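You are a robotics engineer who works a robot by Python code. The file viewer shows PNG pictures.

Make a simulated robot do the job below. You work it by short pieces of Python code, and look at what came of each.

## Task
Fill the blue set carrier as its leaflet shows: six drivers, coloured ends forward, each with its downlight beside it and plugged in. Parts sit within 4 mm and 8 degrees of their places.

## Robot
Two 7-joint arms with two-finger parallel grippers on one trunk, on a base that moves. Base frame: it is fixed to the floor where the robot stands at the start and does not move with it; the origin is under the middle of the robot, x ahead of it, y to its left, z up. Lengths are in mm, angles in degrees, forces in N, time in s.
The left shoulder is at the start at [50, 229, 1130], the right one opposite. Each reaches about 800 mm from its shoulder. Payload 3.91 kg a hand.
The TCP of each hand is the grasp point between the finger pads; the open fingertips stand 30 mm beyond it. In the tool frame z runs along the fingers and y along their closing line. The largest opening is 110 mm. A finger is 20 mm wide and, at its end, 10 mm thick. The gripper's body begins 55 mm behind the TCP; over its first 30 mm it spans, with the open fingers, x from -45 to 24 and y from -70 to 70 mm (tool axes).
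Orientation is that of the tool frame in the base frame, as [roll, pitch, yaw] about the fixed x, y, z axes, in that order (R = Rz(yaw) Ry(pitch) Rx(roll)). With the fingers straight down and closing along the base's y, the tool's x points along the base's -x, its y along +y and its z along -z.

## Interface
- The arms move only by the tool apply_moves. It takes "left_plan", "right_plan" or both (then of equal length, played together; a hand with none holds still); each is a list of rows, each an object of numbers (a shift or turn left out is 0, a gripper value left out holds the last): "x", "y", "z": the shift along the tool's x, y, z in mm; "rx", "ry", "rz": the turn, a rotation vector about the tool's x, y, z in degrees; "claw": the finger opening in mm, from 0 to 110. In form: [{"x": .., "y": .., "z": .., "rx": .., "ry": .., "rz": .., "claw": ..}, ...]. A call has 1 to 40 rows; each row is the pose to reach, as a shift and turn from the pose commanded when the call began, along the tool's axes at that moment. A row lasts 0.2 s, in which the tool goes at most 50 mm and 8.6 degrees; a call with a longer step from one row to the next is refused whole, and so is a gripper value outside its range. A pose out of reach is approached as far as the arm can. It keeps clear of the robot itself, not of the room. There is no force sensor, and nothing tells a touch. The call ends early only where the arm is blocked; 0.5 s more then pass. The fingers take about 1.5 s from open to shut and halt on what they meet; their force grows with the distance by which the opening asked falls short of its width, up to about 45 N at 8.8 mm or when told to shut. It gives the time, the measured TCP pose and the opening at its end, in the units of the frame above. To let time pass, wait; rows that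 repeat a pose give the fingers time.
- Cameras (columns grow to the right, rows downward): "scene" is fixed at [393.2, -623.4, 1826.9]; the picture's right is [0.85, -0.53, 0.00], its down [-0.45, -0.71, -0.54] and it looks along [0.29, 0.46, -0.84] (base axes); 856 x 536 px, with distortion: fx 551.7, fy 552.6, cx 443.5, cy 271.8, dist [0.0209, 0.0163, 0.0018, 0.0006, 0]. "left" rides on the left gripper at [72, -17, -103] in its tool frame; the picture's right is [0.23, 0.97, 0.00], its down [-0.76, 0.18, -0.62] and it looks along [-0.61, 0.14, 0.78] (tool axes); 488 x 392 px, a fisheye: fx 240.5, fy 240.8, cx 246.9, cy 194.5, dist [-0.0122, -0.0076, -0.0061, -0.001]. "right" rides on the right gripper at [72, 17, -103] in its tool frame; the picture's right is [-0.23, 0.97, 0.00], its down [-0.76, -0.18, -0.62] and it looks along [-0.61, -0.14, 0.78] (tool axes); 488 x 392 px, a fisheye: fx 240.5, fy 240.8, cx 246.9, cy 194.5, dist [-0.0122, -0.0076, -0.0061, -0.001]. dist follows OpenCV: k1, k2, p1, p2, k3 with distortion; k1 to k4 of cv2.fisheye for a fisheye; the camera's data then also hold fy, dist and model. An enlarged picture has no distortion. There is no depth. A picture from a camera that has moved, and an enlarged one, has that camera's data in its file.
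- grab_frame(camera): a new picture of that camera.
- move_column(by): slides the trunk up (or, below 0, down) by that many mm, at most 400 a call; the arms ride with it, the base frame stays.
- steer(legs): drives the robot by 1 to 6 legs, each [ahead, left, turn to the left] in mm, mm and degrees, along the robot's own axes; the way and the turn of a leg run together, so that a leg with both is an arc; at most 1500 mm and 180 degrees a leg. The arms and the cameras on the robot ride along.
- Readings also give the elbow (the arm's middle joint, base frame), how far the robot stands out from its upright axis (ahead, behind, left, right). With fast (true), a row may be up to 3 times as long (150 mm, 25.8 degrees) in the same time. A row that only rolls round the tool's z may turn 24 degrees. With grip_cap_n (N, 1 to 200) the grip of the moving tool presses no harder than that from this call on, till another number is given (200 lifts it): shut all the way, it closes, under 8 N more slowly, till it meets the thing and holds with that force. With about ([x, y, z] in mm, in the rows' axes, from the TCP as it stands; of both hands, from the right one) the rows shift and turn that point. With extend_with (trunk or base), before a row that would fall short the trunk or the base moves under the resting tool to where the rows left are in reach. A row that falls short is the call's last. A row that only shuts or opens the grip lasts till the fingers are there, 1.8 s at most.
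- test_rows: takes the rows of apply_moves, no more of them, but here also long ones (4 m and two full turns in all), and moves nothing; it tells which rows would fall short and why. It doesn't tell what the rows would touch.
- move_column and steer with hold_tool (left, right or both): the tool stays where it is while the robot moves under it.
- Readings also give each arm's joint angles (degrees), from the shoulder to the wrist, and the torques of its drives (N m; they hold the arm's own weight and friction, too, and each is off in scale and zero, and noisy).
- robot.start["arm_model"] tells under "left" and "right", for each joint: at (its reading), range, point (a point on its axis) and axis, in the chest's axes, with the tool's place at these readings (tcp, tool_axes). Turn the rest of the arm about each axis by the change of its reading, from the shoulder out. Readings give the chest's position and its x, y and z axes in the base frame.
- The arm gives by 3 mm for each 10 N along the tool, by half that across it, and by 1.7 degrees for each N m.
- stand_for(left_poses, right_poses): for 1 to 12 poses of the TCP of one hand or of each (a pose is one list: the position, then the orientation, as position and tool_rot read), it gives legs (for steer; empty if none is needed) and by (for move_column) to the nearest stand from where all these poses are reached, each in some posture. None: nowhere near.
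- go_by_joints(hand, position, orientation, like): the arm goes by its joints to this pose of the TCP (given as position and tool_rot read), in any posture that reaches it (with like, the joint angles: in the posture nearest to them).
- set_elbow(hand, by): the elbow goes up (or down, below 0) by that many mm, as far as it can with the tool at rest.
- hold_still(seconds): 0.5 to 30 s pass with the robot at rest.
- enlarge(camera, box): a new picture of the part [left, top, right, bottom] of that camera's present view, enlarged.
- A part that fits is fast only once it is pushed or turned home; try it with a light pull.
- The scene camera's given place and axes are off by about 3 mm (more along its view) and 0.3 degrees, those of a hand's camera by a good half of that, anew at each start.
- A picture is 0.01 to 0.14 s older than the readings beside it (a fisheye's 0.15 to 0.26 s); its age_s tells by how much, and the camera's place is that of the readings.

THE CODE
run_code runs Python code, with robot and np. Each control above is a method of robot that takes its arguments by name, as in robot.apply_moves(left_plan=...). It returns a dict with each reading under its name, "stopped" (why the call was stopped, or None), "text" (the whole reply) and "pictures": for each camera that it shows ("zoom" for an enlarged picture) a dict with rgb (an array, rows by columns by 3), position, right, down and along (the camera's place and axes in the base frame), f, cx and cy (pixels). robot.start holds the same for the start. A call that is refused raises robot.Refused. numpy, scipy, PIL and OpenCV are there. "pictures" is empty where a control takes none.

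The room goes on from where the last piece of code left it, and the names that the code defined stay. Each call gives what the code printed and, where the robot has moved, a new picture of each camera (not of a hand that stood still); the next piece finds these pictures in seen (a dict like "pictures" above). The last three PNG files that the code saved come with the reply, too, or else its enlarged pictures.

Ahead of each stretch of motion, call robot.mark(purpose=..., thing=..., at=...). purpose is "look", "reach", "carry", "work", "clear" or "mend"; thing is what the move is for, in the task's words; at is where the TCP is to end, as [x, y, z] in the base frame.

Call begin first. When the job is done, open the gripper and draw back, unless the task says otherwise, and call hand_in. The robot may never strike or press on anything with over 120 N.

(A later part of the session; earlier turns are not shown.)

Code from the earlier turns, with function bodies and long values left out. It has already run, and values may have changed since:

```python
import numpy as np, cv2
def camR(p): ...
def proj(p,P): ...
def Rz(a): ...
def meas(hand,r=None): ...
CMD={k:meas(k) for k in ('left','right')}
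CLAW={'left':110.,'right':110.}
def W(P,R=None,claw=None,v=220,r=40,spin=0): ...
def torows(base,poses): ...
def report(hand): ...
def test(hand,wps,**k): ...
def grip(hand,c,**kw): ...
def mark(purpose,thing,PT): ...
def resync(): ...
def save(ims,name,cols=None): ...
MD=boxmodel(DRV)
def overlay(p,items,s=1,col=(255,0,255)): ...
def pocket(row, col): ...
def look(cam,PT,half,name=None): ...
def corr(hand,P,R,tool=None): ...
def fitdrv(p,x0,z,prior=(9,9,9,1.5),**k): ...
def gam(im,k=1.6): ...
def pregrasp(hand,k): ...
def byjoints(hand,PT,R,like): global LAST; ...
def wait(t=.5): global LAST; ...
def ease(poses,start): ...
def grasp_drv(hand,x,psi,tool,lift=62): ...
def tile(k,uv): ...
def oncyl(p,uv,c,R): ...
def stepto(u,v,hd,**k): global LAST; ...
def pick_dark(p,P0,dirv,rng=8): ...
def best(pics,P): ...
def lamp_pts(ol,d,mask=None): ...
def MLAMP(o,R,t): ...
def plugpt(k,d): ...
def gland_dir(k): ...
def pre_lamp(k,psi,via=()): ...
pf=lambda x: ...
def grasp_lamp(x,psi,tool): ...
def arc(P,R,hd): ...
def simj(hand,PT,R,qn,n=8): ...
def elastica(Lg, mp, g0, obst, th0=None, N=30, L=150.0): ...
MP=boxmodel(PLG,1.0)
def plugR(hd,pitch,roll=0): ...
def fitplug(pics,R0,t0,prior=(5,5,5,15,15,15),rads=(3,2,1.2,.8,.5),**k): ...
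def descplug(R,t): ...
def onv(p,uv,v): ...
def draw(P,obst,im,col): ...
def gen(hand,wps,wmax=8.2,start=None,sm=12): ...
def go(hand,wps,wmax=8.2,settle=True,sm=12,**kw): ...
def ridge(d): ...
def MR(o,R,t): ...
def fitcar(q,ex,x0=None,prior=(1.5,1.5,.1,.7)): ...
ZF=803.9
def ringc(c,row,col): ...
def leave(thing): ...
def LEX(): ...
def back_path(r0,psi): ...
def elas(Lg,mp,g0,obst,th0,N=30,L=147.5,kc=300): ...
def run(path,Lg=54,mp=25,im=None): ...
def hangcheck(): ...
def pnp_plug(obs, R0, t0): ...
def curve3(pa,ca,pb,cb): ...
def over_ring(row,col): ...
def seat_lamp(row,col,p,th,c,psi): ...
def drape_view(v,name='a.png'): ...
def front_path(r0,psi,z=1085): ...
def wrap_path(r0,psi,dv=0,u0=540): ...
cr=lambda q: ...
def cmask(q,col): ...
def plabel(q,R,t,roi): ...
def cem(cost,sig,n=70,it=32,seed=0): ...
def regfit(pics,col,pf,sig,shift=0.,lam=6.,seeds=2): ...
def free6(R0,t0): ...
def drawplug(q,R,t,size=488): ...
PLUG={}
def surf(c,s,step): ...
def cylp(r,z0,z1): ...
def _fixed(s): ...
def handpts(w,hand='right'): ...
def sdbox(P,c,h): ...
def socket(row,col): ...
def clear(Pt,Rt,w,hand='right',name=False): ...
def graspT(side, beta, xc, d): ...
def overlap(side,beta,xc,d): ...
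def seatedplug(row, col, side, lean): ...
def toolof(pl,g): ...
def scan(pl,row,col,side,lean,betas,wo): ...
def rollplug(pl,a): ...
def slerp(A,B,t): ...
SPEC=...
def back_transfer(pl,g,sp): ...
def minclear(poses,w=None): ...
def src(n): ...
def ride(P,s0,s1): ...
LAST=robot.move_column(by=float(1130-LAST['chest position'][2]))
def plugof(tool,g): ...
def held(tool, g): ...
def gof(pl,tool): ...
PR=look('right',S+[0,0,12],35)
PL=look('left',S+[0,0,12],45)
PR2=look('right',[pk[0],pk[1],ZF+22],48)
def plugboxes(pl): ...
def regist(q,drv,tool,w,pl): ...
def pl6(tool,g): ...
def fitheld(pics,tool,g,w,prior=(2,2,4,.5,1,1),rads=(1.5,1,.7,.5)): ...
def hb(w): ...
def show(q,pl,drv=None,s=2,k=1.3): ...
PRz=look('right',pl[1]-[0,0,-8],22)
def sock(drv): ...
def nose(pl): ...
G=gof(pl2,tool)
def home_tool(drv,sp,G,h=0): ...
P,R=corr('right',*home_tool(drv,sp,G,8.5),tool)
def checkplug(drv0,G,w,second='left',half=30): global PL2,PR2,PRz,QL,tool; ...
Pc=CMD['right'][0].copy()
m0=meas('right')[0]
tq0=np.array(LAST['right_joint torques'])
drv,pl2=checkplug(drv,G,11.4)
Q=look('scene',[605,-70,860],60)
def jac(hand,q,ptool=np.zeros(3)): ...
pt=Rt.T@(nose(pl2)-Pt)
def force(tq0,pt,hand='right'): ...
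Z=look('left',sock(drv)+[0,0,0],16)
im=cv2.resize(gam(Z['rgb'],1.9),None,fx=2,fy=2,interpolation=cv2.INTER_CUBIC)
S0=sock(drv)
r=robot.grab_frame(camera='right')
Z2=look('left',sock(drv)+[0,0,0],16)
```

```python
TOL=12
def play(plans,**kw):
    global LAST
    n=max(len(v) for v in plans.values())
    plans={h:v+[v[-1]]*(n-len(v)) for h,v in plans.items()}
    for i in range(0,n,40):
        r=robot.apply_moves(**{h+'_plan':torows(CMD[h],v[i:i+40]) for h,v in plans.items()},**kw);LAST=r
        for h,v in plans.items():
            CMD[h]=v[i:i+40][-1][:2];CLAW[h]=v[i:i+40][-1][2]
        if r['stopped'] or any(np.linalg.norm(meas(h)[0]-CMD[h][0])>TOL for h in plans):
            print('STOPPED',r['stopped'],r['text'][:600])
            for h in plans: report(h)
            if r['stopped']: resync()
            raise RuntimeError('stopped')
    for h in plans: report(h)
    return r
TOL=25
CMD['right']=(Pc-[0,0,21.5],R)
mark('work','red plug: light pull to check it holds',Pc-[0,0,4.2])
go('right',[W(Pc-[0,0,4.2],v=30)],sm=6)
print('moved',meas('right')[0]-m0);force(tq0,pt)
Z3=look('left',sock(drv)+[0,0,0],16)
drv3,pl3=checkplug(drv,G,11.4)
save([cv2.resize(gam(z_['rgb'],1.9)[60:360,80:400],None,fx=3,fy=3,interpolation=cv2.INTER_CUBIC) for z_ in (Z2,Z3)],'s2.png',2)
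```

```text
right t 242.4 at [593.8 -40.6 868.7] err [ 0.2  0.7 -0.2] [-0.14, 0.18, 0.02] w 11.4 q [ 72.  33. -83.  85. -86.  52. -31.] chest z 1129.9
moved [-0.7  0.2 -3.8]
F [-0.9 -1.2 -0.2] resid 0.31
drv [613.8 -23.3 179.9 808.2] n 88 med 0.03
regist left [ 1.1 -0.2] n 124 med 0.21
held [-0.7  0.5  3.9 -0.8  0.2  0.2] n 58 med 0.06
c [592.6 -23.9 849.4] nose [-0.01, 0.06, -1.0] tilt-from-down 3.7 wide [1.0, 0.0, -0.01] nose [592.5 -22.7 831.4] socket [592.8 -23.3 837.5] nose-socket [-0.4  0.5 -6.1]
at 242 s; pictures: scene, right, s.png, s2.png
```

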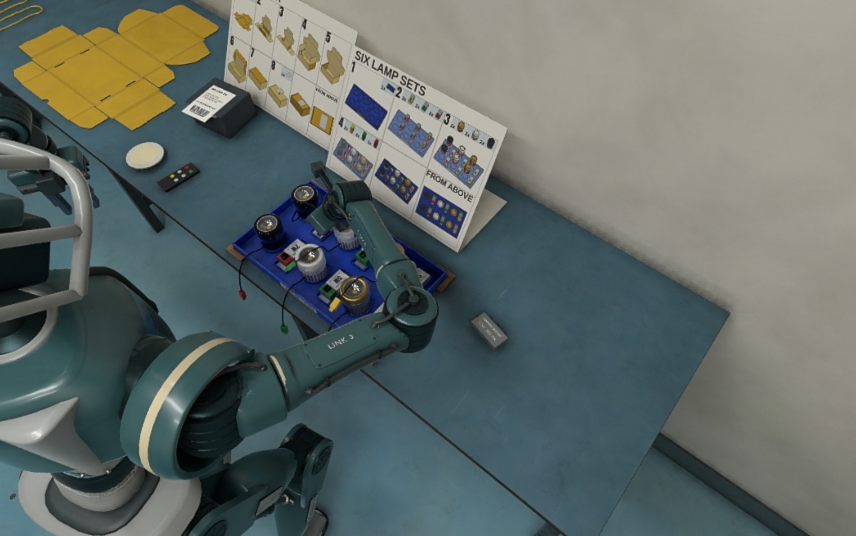

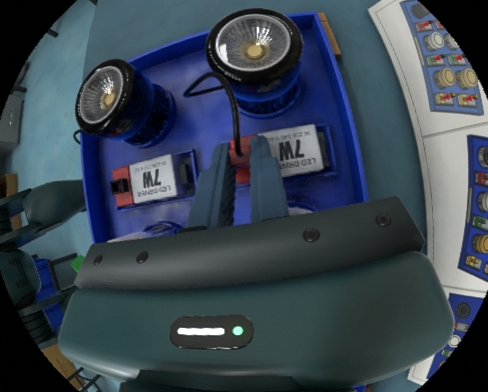

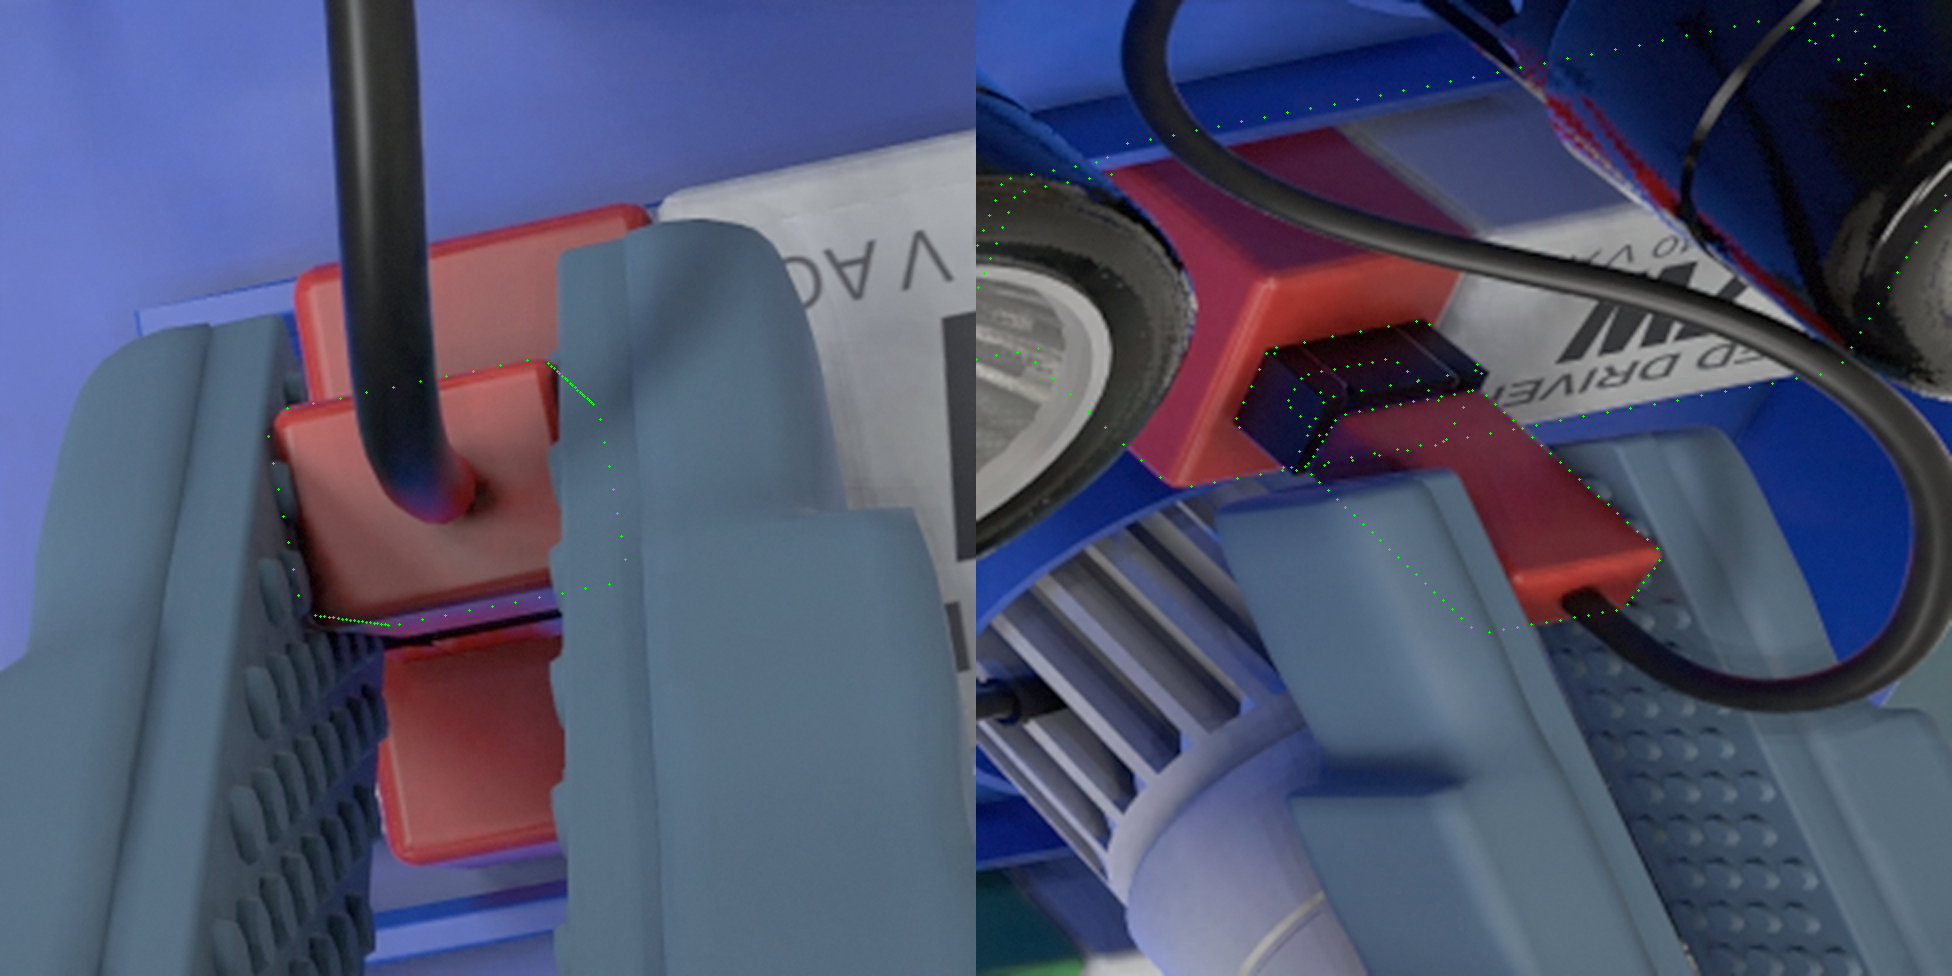

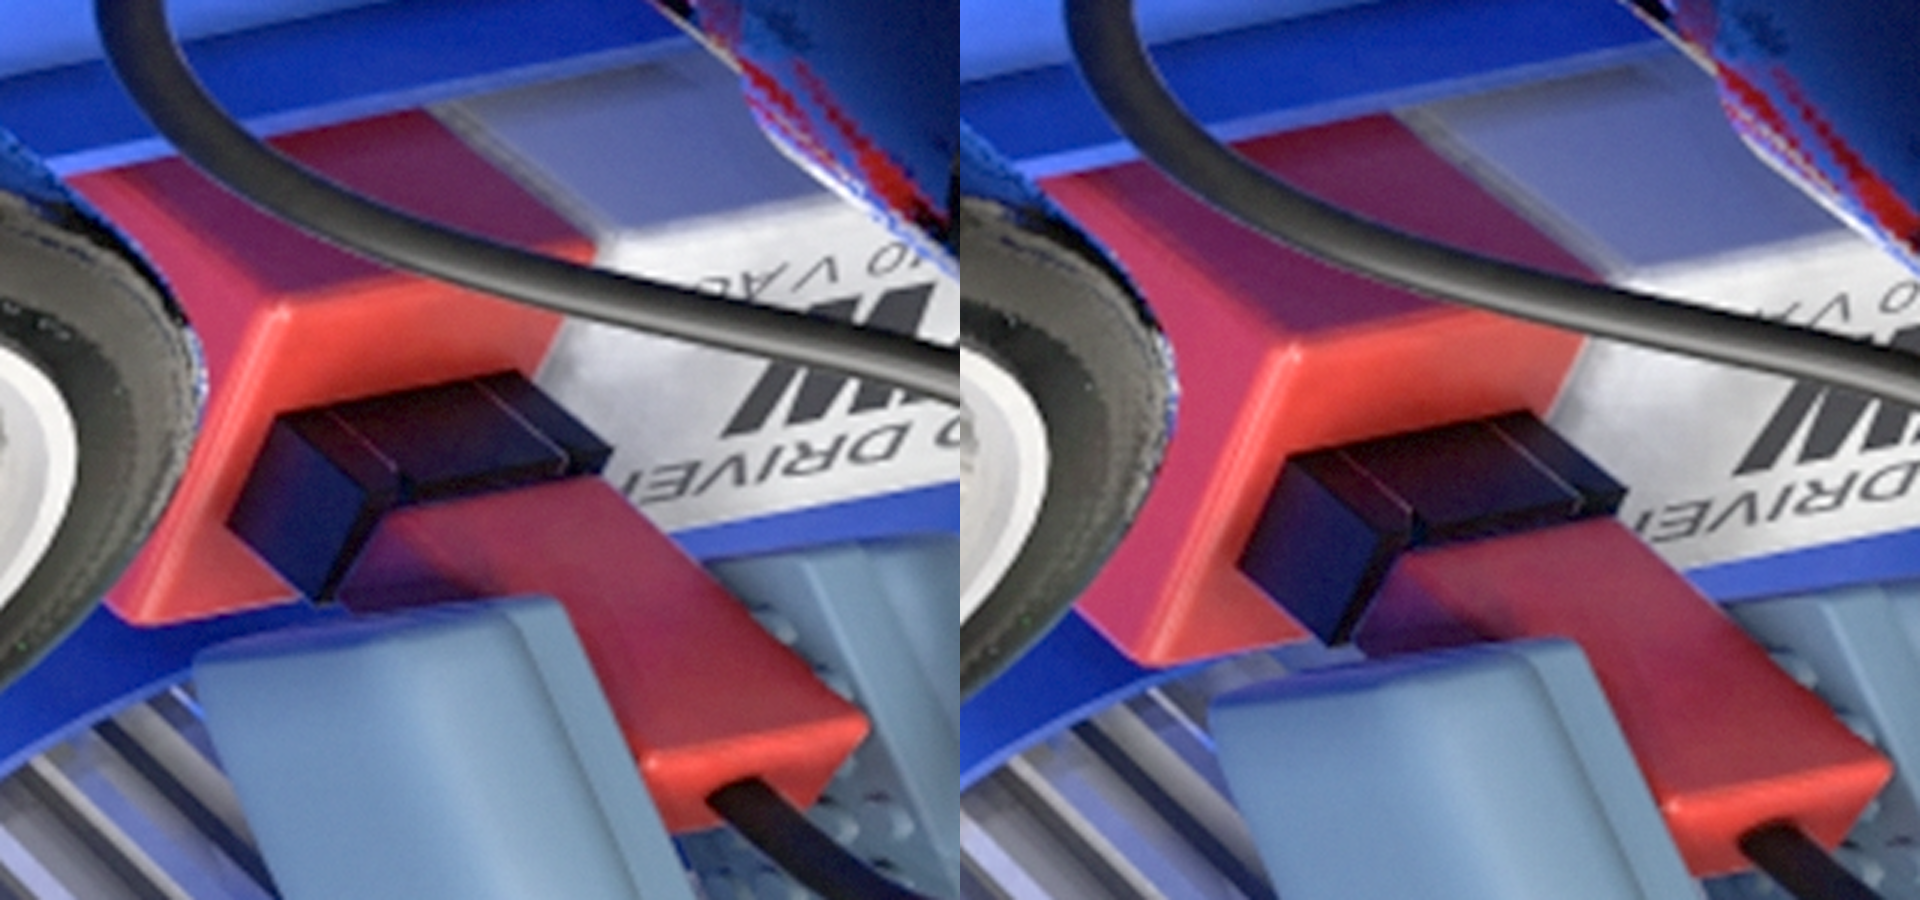

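```python
sp=SPEC['green'];g=graspT(sp['side'],*sp['g']);pl=rollplug(PLUG['green'],sp['roll'])
Pg,Rg=toolof(pl,g);print(Pg,Rg,clear(Pg,Rg,21,name=True),clear(Pg,Rg,9,name=True))
Ph,Rh=toolof(seatedplug(*sp['rc'],sp['side'],sp['lean']),g);print(Ph,Rh,clear(Ph,Rh,8,name=True),clear(Ph,Rh,16,name=True))
Ppre=Pg-Rg[:,2]*28
P0=Pc-[0,0,8.5]
wp=[W(P0,R,0,v=20),W(P0,R,20),W(P0+[0,-12,32],None,21,v=120),W(P0+[-20,-20,75],slerp(R,Rg,.15),21),W(Ppre+[15,0,22],slerp(R,Rg,.9),21),W(Ppre,Rg,21,v=120)]
ps=gen('right',wp);print([clear(p,r_,max(c,11.4),name=True) for p,r_,c in ps]);test('right',wp)
test('right',wp+[W(Pg,Rg,21,v=60)]+back_transfer(pl,g,sp))
```

```text
[471.6 -88.3 895.3] [[ 0.9 -0.2 -0.4]
 [-0.1 -1.   0.2]
 [-0.4 -0.2 -0.9]] (np.float64(3.0), 'lamp01') (np.float64(2.3), 'lamp01')
[ 571.9 -155.6  862.6] [[ 0.7  0.   0.7]
 [ 0.  -1.   0. ]
 [ 0.7  0.  -0.7]] (np.float64(1.7), 'sock11') (np.float64(2.8), 'sock11')
[(np.float64(4.2), 'sock10'), (np.float64(1.7), 'sock10'), (np.float64(2.8), 'sock10'), (np.float64(7.6), 'lamp11'), (np.float64(14.1), 'lamp11'), (np.float64(22.2), 'lamp11'), (np.float64(33.7), 'lamp11'), (np.float64(35.5), 'lamp11'), (np.float64(37.8), 'lamp11'), (np.float64(40.8), 'lamp01'), (np.float64(35.2), 'lamp01'), (np.float64(32.0), 'lamp01'), (np.float64(32.5), 'lamp01'), (np.float64(32.8), 'lamp01'), (np.float64(32.6), 'lamp01'), (np.float64(32.9), 'lamp01'), (np.float64(30.7), 'lamp01'), (np.float64(18.7), 'lamp01'), (np.float64(13.7), 'lamp01')]
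19 rows: every row is in reach
35 rows: every row is in reach
at 242 s; pictures: scene
```

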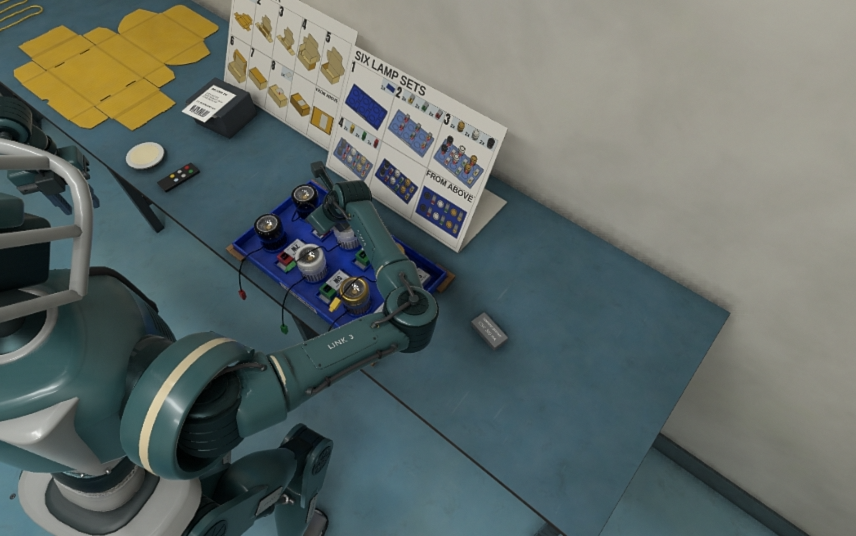

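```python
mark('work','red plug: set the driver back after the pull',P0)
go('right',[W(P0,R,0,v=25)],settle=False,sm=0)
mark('clear','red plug',P0+[0,-12,32]);grip('right',20)
mark('reach','green plug of the back white downlight',Pg)
go('right',wp[2:])
PR=look('right',PLUG['green'][1],35);Q=look('scene',PLUG['green'][1],32);PL=look('left',PLUG['green'][1],45)
save([drawplug(PR,*PLUG['green'],size=392),drawplug(Q,*PLUG['green']),drawplug(PL,*PLUG['green'],size=392)],'s.png',3)
Z=look('left',socket(1,0)+[0,0,10],50);Z2=look('scene',socket(1,0)+[0,0,10],50)
save([gam(Z['rgb'],1.5),gam(Z2['rgb'],1.3)],'s2.png',2)
```

```text
right t 243.1 at [594.4 -41.3 866.4] err [0.9 0.1 1.8] [-0.14, 0.1, -0.04] w 11.4 q [ 71.  33. -83.  85. -87.  52. -32.] chest z 1130.0
right t 243.6 at [594.3 -41.  866.6] err [0.7 0.3 2. ] [-0.04, 0.1, -0.04] w 19.8 q [ 71.  33. -83.  85. -87.  52. -31.] chest z 1130.0
right t 247.5 at [481.1 -94.8 921. ] err [-0.6  0.1  0.4] [0.09, 0.25, -0.11] w 20.5 q [ 84.  35. -90.  97. -70.  79.  82.] chest z 1131.1
Traceback (most recent call last):
  File "code135", line 6, in <module>
    PR=look('right',PLUG['green'][1],35);Q=look('scene',PLUG['green'][1],32);PL=look('left',PLUG['green'][1],45)
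                                           ~~~~^^^^^^^^^^^^^^^^^^^^^^^^^^^^^
  File "code26", line 15, in look
    def look(cam,PT,half,name=None): return fuse(_look(cam,np.array(PT,float),half,name))
                                                 ~~~~~^^^^^^^^^^^^^^^^^^^^^^^^^^^^^^^^^^
  File "code18", line 4, in look
    if cam=='scene': p=tp(S0['scene'],'scene')
                          ~~^^^^^^^^^
IndexError: only integers, slices (`:`), ellipsis (`...`), numpy.newaxis (`None`) and integer or boolean arrays are valid indices
at 248 s; pictures: scene, right, 628_zoom.png
```

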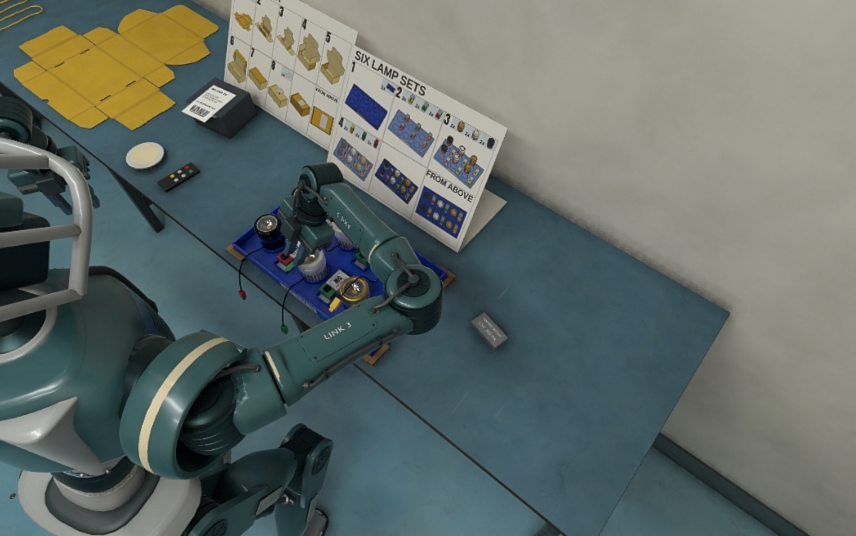

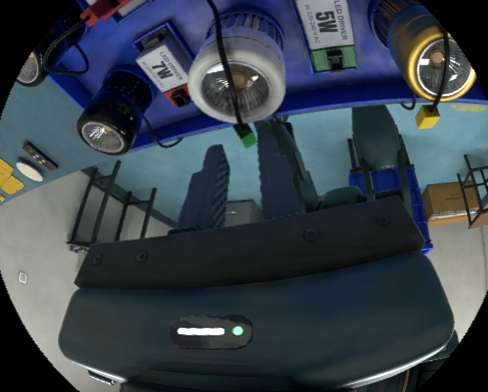

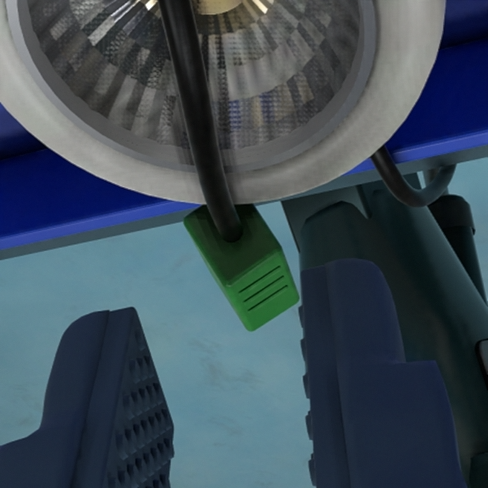

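```python
S0=robot.start['pictures']
PR=look('right',PLUG['green'][1],35);Q=look('scene',PLUG['green'][1],32);PL=look('left',PLUG['green'][1],45)
save([drawplug(PR,*PLUG['green'],size=392),drawplug(Q,*PLUG['green']),drawplug(PL,*PLUG['green'],size=392)],'s.png',3)
Z=look('left',socket(1,0)+[0,0,10],50);Z2=look('right',socket(1,0)+[0,0,10],40)
save([gam(Z['rgb'],1.5),gam(Z2['rgb'],1.5)],'s2.png',2)
```

```text
at 248 s; pictures: s.png, s2.png
```

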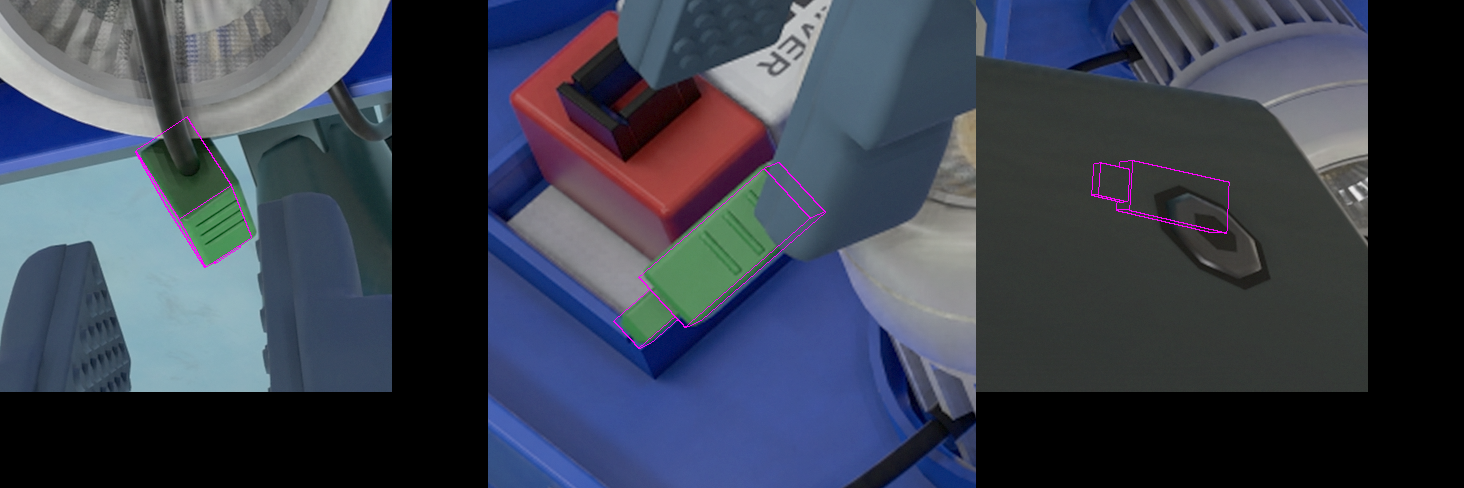

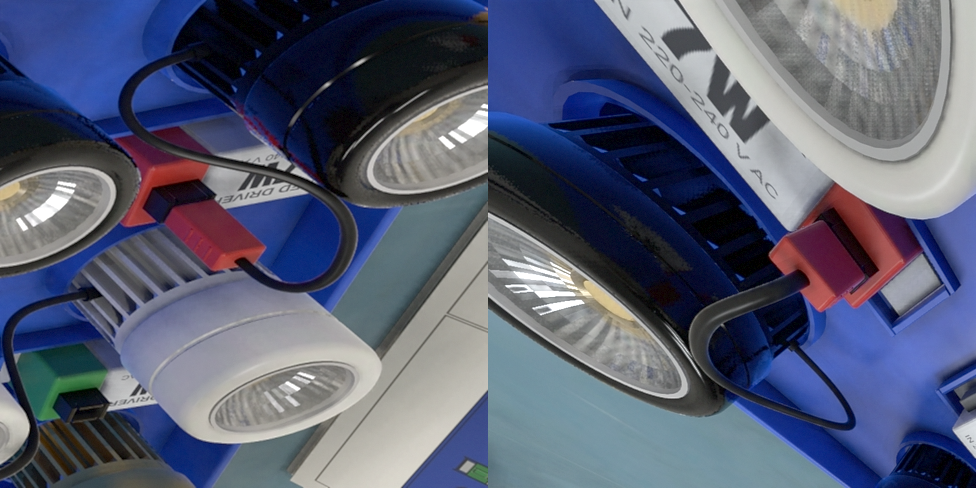

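```python
P,R=corr('right',Pg+[0,-.4,.3],Rg,PR['tool']);print(P-Pg)
go('right',[W(P,R,21,v=70)])
grip('right',0)
PR=look('right',PLUG['green'][1],28);Q=look('scene',PLUG['green'][1],32)
tool=PR['tool'];y=tool[1][:,1];t0=PLUG['green'][1];t1=t0-y*((t0-tool[0])@y)
g1=(g[0],gof((tool[1]@g[0].T,t1),tool)[1]);print(g1[1],g[1]);pl1=plugof(tool,g1)
save([drawplug(PR,*pl1,size=488),drawplug(Q,*pl1)],'s.png',2)
```

```text
[ 0.5 -1.  -0.4]
right t 248.8 at [470.7 -89.1 895.4] err [-1.4  0.2  0.5] [-0.17, -0.04, -0.02] w 20.5 q [ 82.  34. -91.  98. -73.  76.  83.] chest z 1131.1
right t 249.6 at [470.9 -89.  895.3] err [-1.2  0.3  0.4] [-0.17, -0.04, -0.12] w 8.8 q [ 82.  34. -91.  98. -73.  76.  83.] chest z 1131.1
[-19.1  20.9   0. ] [-18.4  20.8   0. ]
at 250 s; pictures: scene, right, s.png
```

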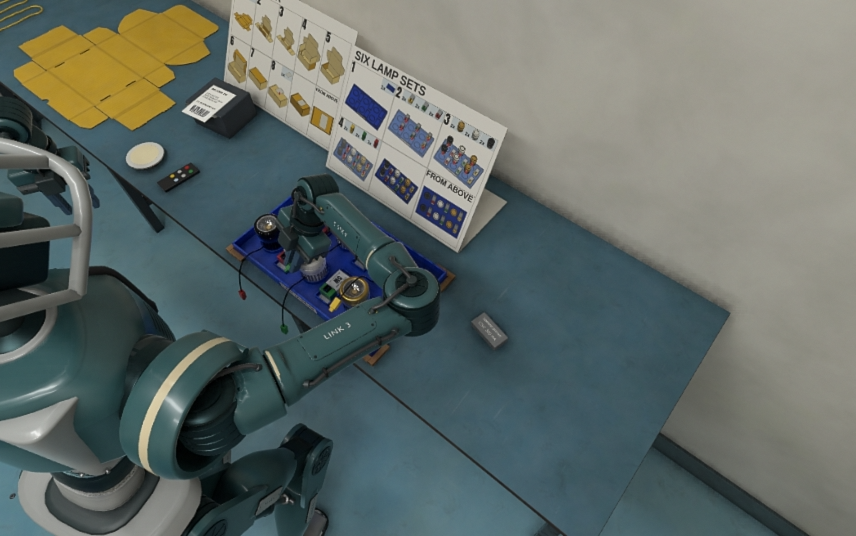

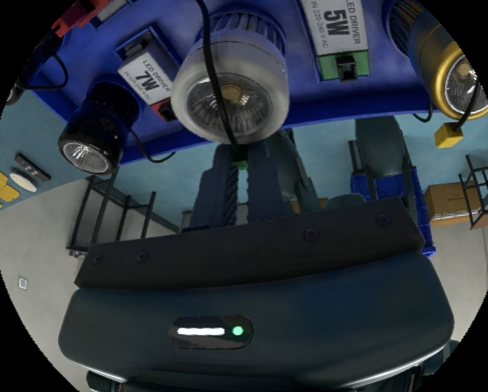

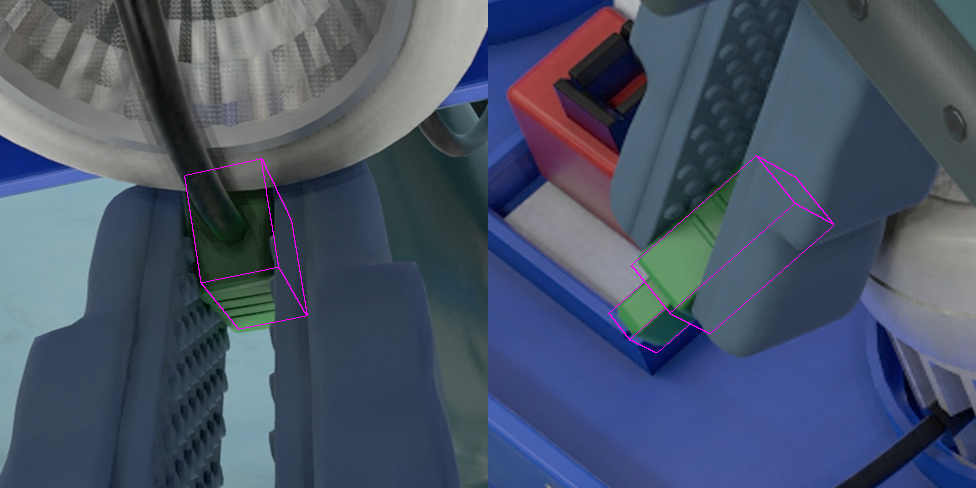

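```python
G=g1;tr=back_transfer(pl1,G,sp)
Ph,Rh=toolof(seatedplug(*sp['rc'],sp['side'],sp['lean']),G)
ps=gen('right',tr);print([clear(p,r_,8.8,name=True) for p,r_,c in ps],clear(Ph,Rh,8.8,name=True));tx=test('right',tr)
assert 'every row' in tx
mark('carry','green plug into the back green driver',Ph)
go('right',tr)
pk=pocket(1,1);drv=(Rz(180),np.array([pk[0],pk[1],ZF]))
drv,pl2=checkplug(drv,G,8.8)
```

```text
[(np.float64(2.8), 'lamp01'), (np.float64(5.6), 'lamp01'), (np.float64(14.0), 'lamp01'), (np.float64(19.8), 'lamp01'), (np.float64(24.0), 'lamp01'), (np.float64(26.5), 'lamp01'), (np.float64(27.2), 'lamp01'), (np.float64(25.2), 'lamp01'), (np.float64(29.8), 'lamp01'), (np.float64(40.1), 'lamp01'), (np.float64(39.8), 'lamp11'), (np.float64(31.2), 'lamp11'), (np.float64(24.4), 'lamp11'), (np.float64(21.6), 'lamp11'), (np.float64(21.3), 'sock11')] (np.float64(2.3), 'sock11')
15 rows: every row is in reach
right t 253.2 at [ 571.9 -154.8  881.7] err [ 0.   0.8 -0.6] [0.07, -0.2, -0.03] w 8.7 q [  91.   35. -116.  119. -148.   83.  114.] chest z 1130.0
drv [ 611.9 -155.   179.6  804.3] n 38 med 0.06
regist left [ 1.7 -1.1] n 112 med 0.18
held [-0.3 -0.4 -1.2  0.2  3.3  0.1] n 37 med 0.08
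c [ 592.4 -155.1  864.1] nose [-0.02, 0.06, -1.0] tilt-from-down 3.5 wide [-1.0, 0.0, 0.02] nose [ 592.1 -154.   846.2] socket [ 590.9 -154.8  833.6] nose-socket [ 1.2  0.8 12.5]
at 253 s; pictures: scene, right, s.png
```

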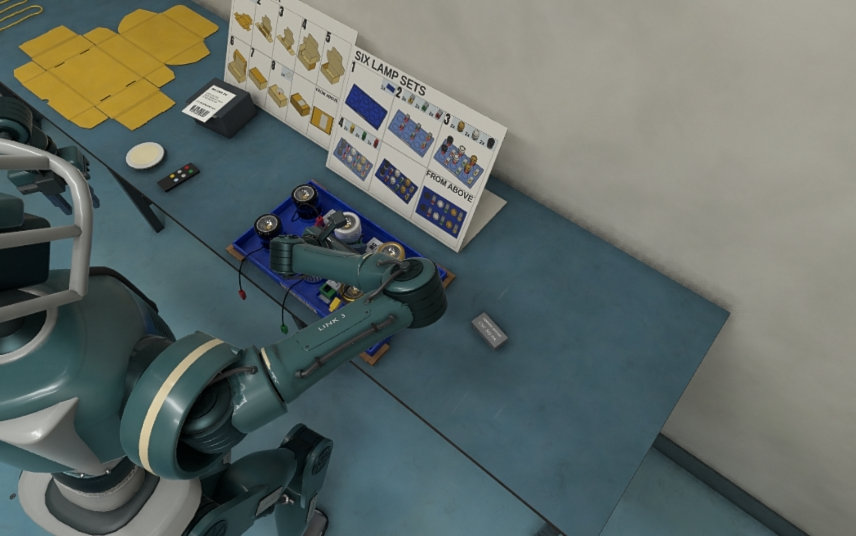

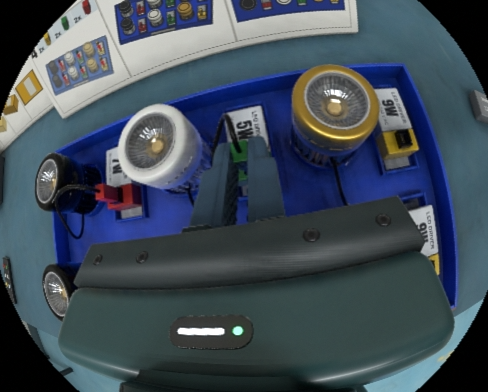

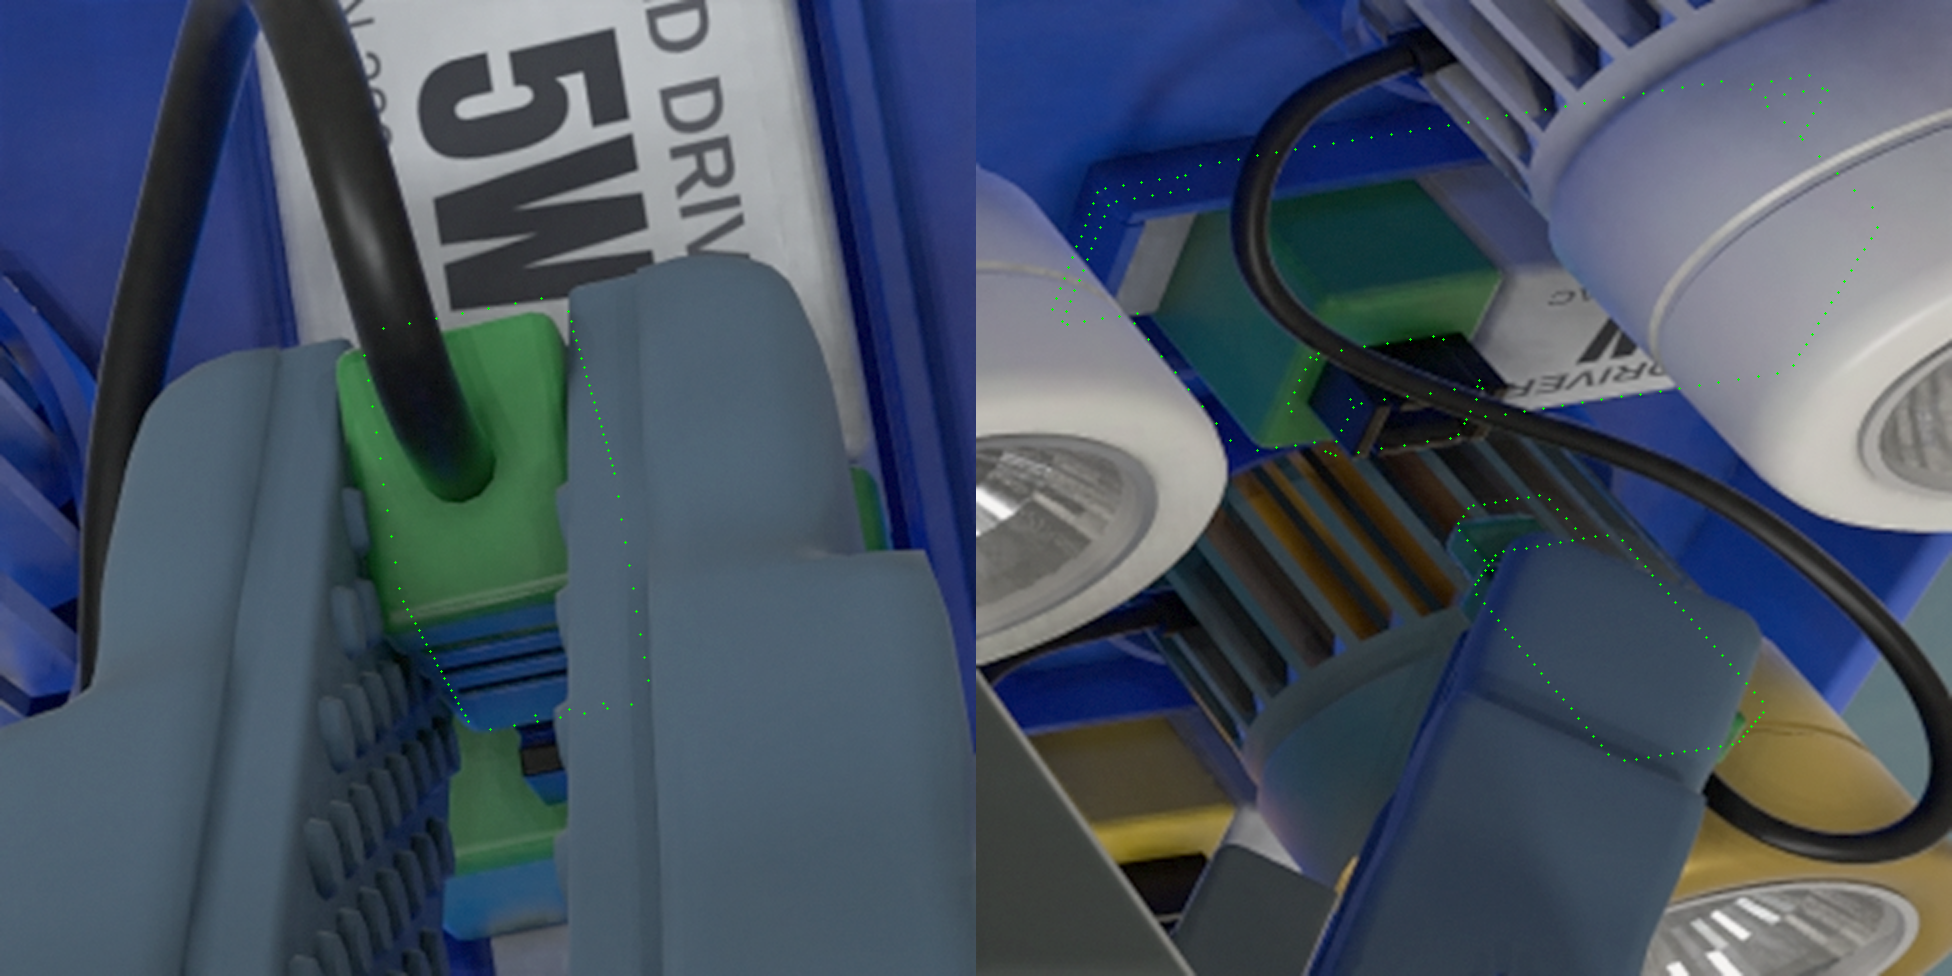

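```python
plN=plugof(tool,G);print(descplug(*plN))
save([show(PR2,plN,drv,s=2,k=1.3)],'s.png',1)
Z=look('left',sock(drv)+[0,0,10],16)
save([cv2.resize(gam(Z['rgb'],2.2)[100:400,100:400],None,fx=4,fy=4,interpolation=cv2.INTER_CUBIC)],'s2.png',1)
Q=look('scene',sock(drv)+[0,0,10],30);save([gam(Q['rgb'],1.4)],'s3.png',1)
```

```text
c [ 592.8 -154.9  863.8] nose [0.0, 0.0, -1.0] tilt-from-down 0.2 wide [-1.0, 0.0, -0.0]
at 253 s; pictures: s.png, s2.png, s3.png
```

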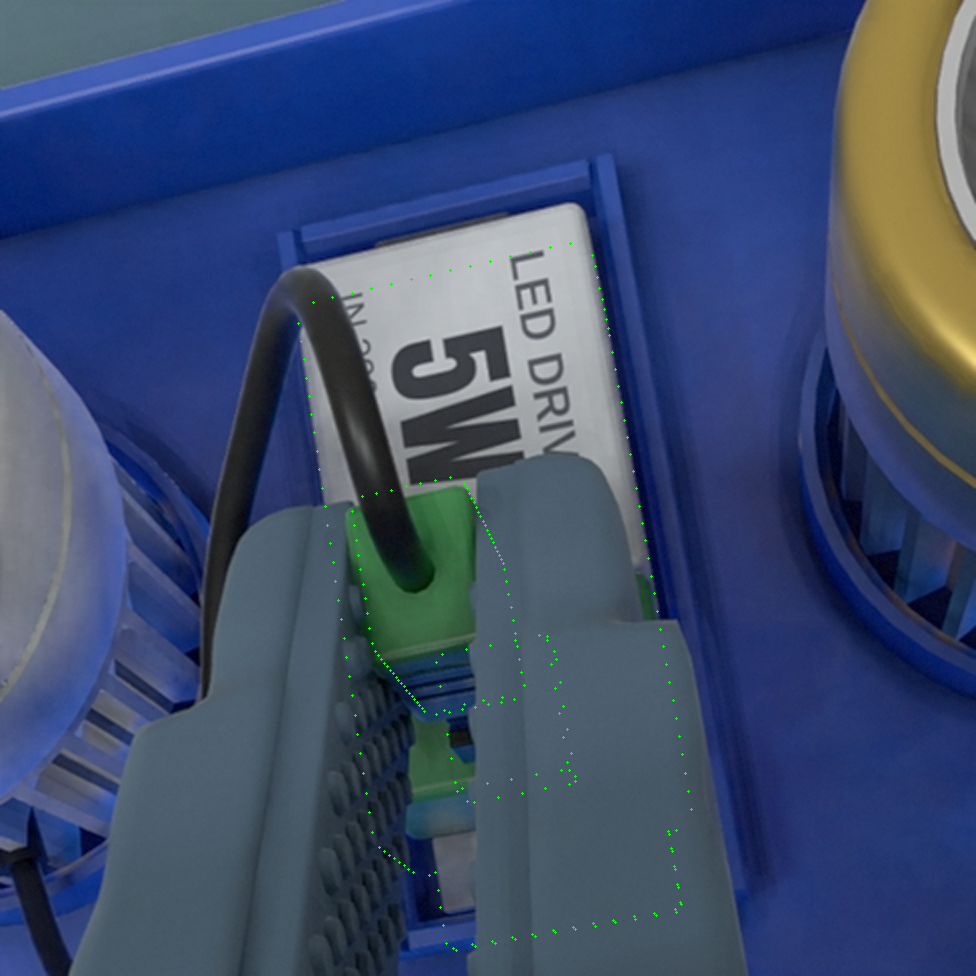

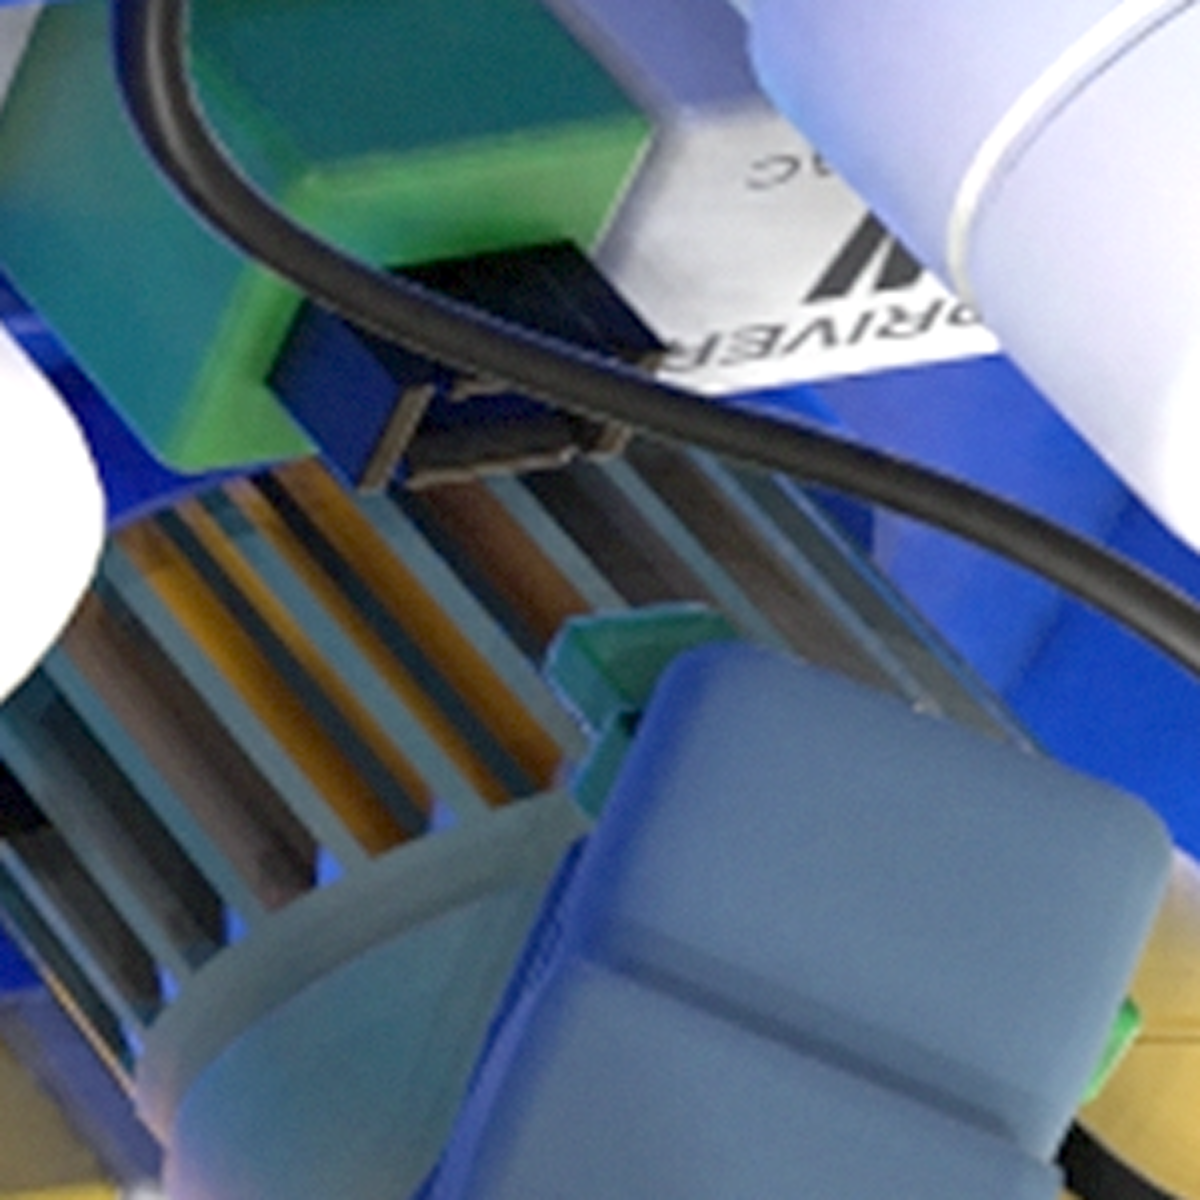

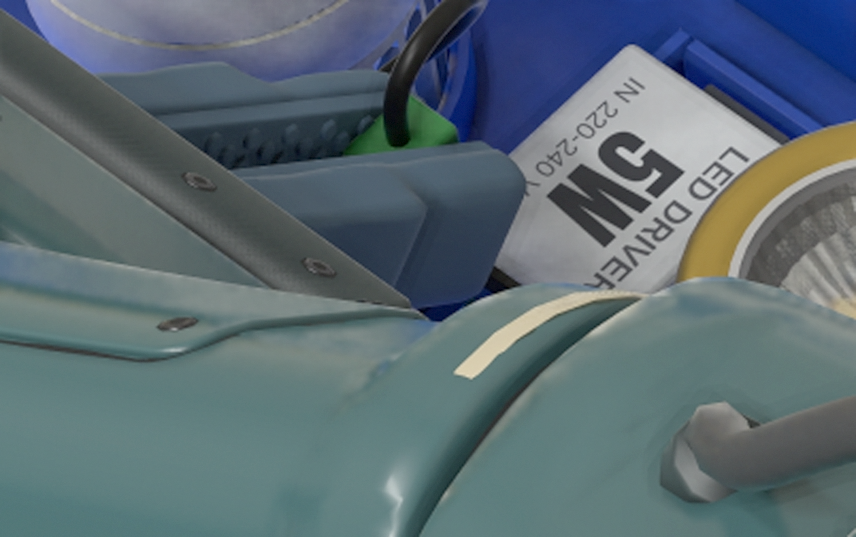

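```python
x,info=fitdrv(PR2,[616.3,-155,180],ZF,prior=(9,9,9,.5),extra=[plugboxes(plN)],rads=(1.5,1,.8));print(x,info)
drv=(Rz(x[2]),np.array([x[0],x[1],x[3]]));S=sock(drv);print(S)
px=lambda a:(np.array(a,float)+.5)/4-.5+100
obs=[((-7.2,-5.7,-7.2),(266,380)),((-7.2,-5.7,0),(360,488)),((7.2,5.7,-7.2),(568,241)),((-7.2,5.7,0),(405,387))]
cR=camR(Z);d=[]
for o,uv in obs:
    X=S+np.array(o);e=(px(uv)-proj(Z,X))/Z['f']*((X-Z['position'])@Z['along']);d.append(e);print(e)
d=np.mean(d,0);ZR=dict(Z);ZR['position']=Z['position']-cR[:,:2]@d
def show4(q,items,box=(100,100,400,400),s=4,k=2.):
    q2=dict(q);q2['rgb']=gam(q['rgb'],k);q2.pop('tool',None);im=overlay(q2,items,s,(255,0,255))
    return im[box[1]*s:box[3]*s,box[0]*s:box[2]*s]
save([show4(ZR,[(MP,*plN),(MD,*drv)])],'s2.png',1)
save([show(PR2,plN,drv,s=2,k=1.3),show(PRz,plN,drv,s=2,k=1.3)],'s.png',2)
```

```text
[ 616.5 -155.   179.9  804.2] n 51 med 0.03
[ 595.5 -155.   833.5]
[-0.6 -0.9]
[-0.  -0.4]
[-1.2 -0.6]
[-0.3 -0.2]
at 253 s; pictures: s2.png, s.png
```

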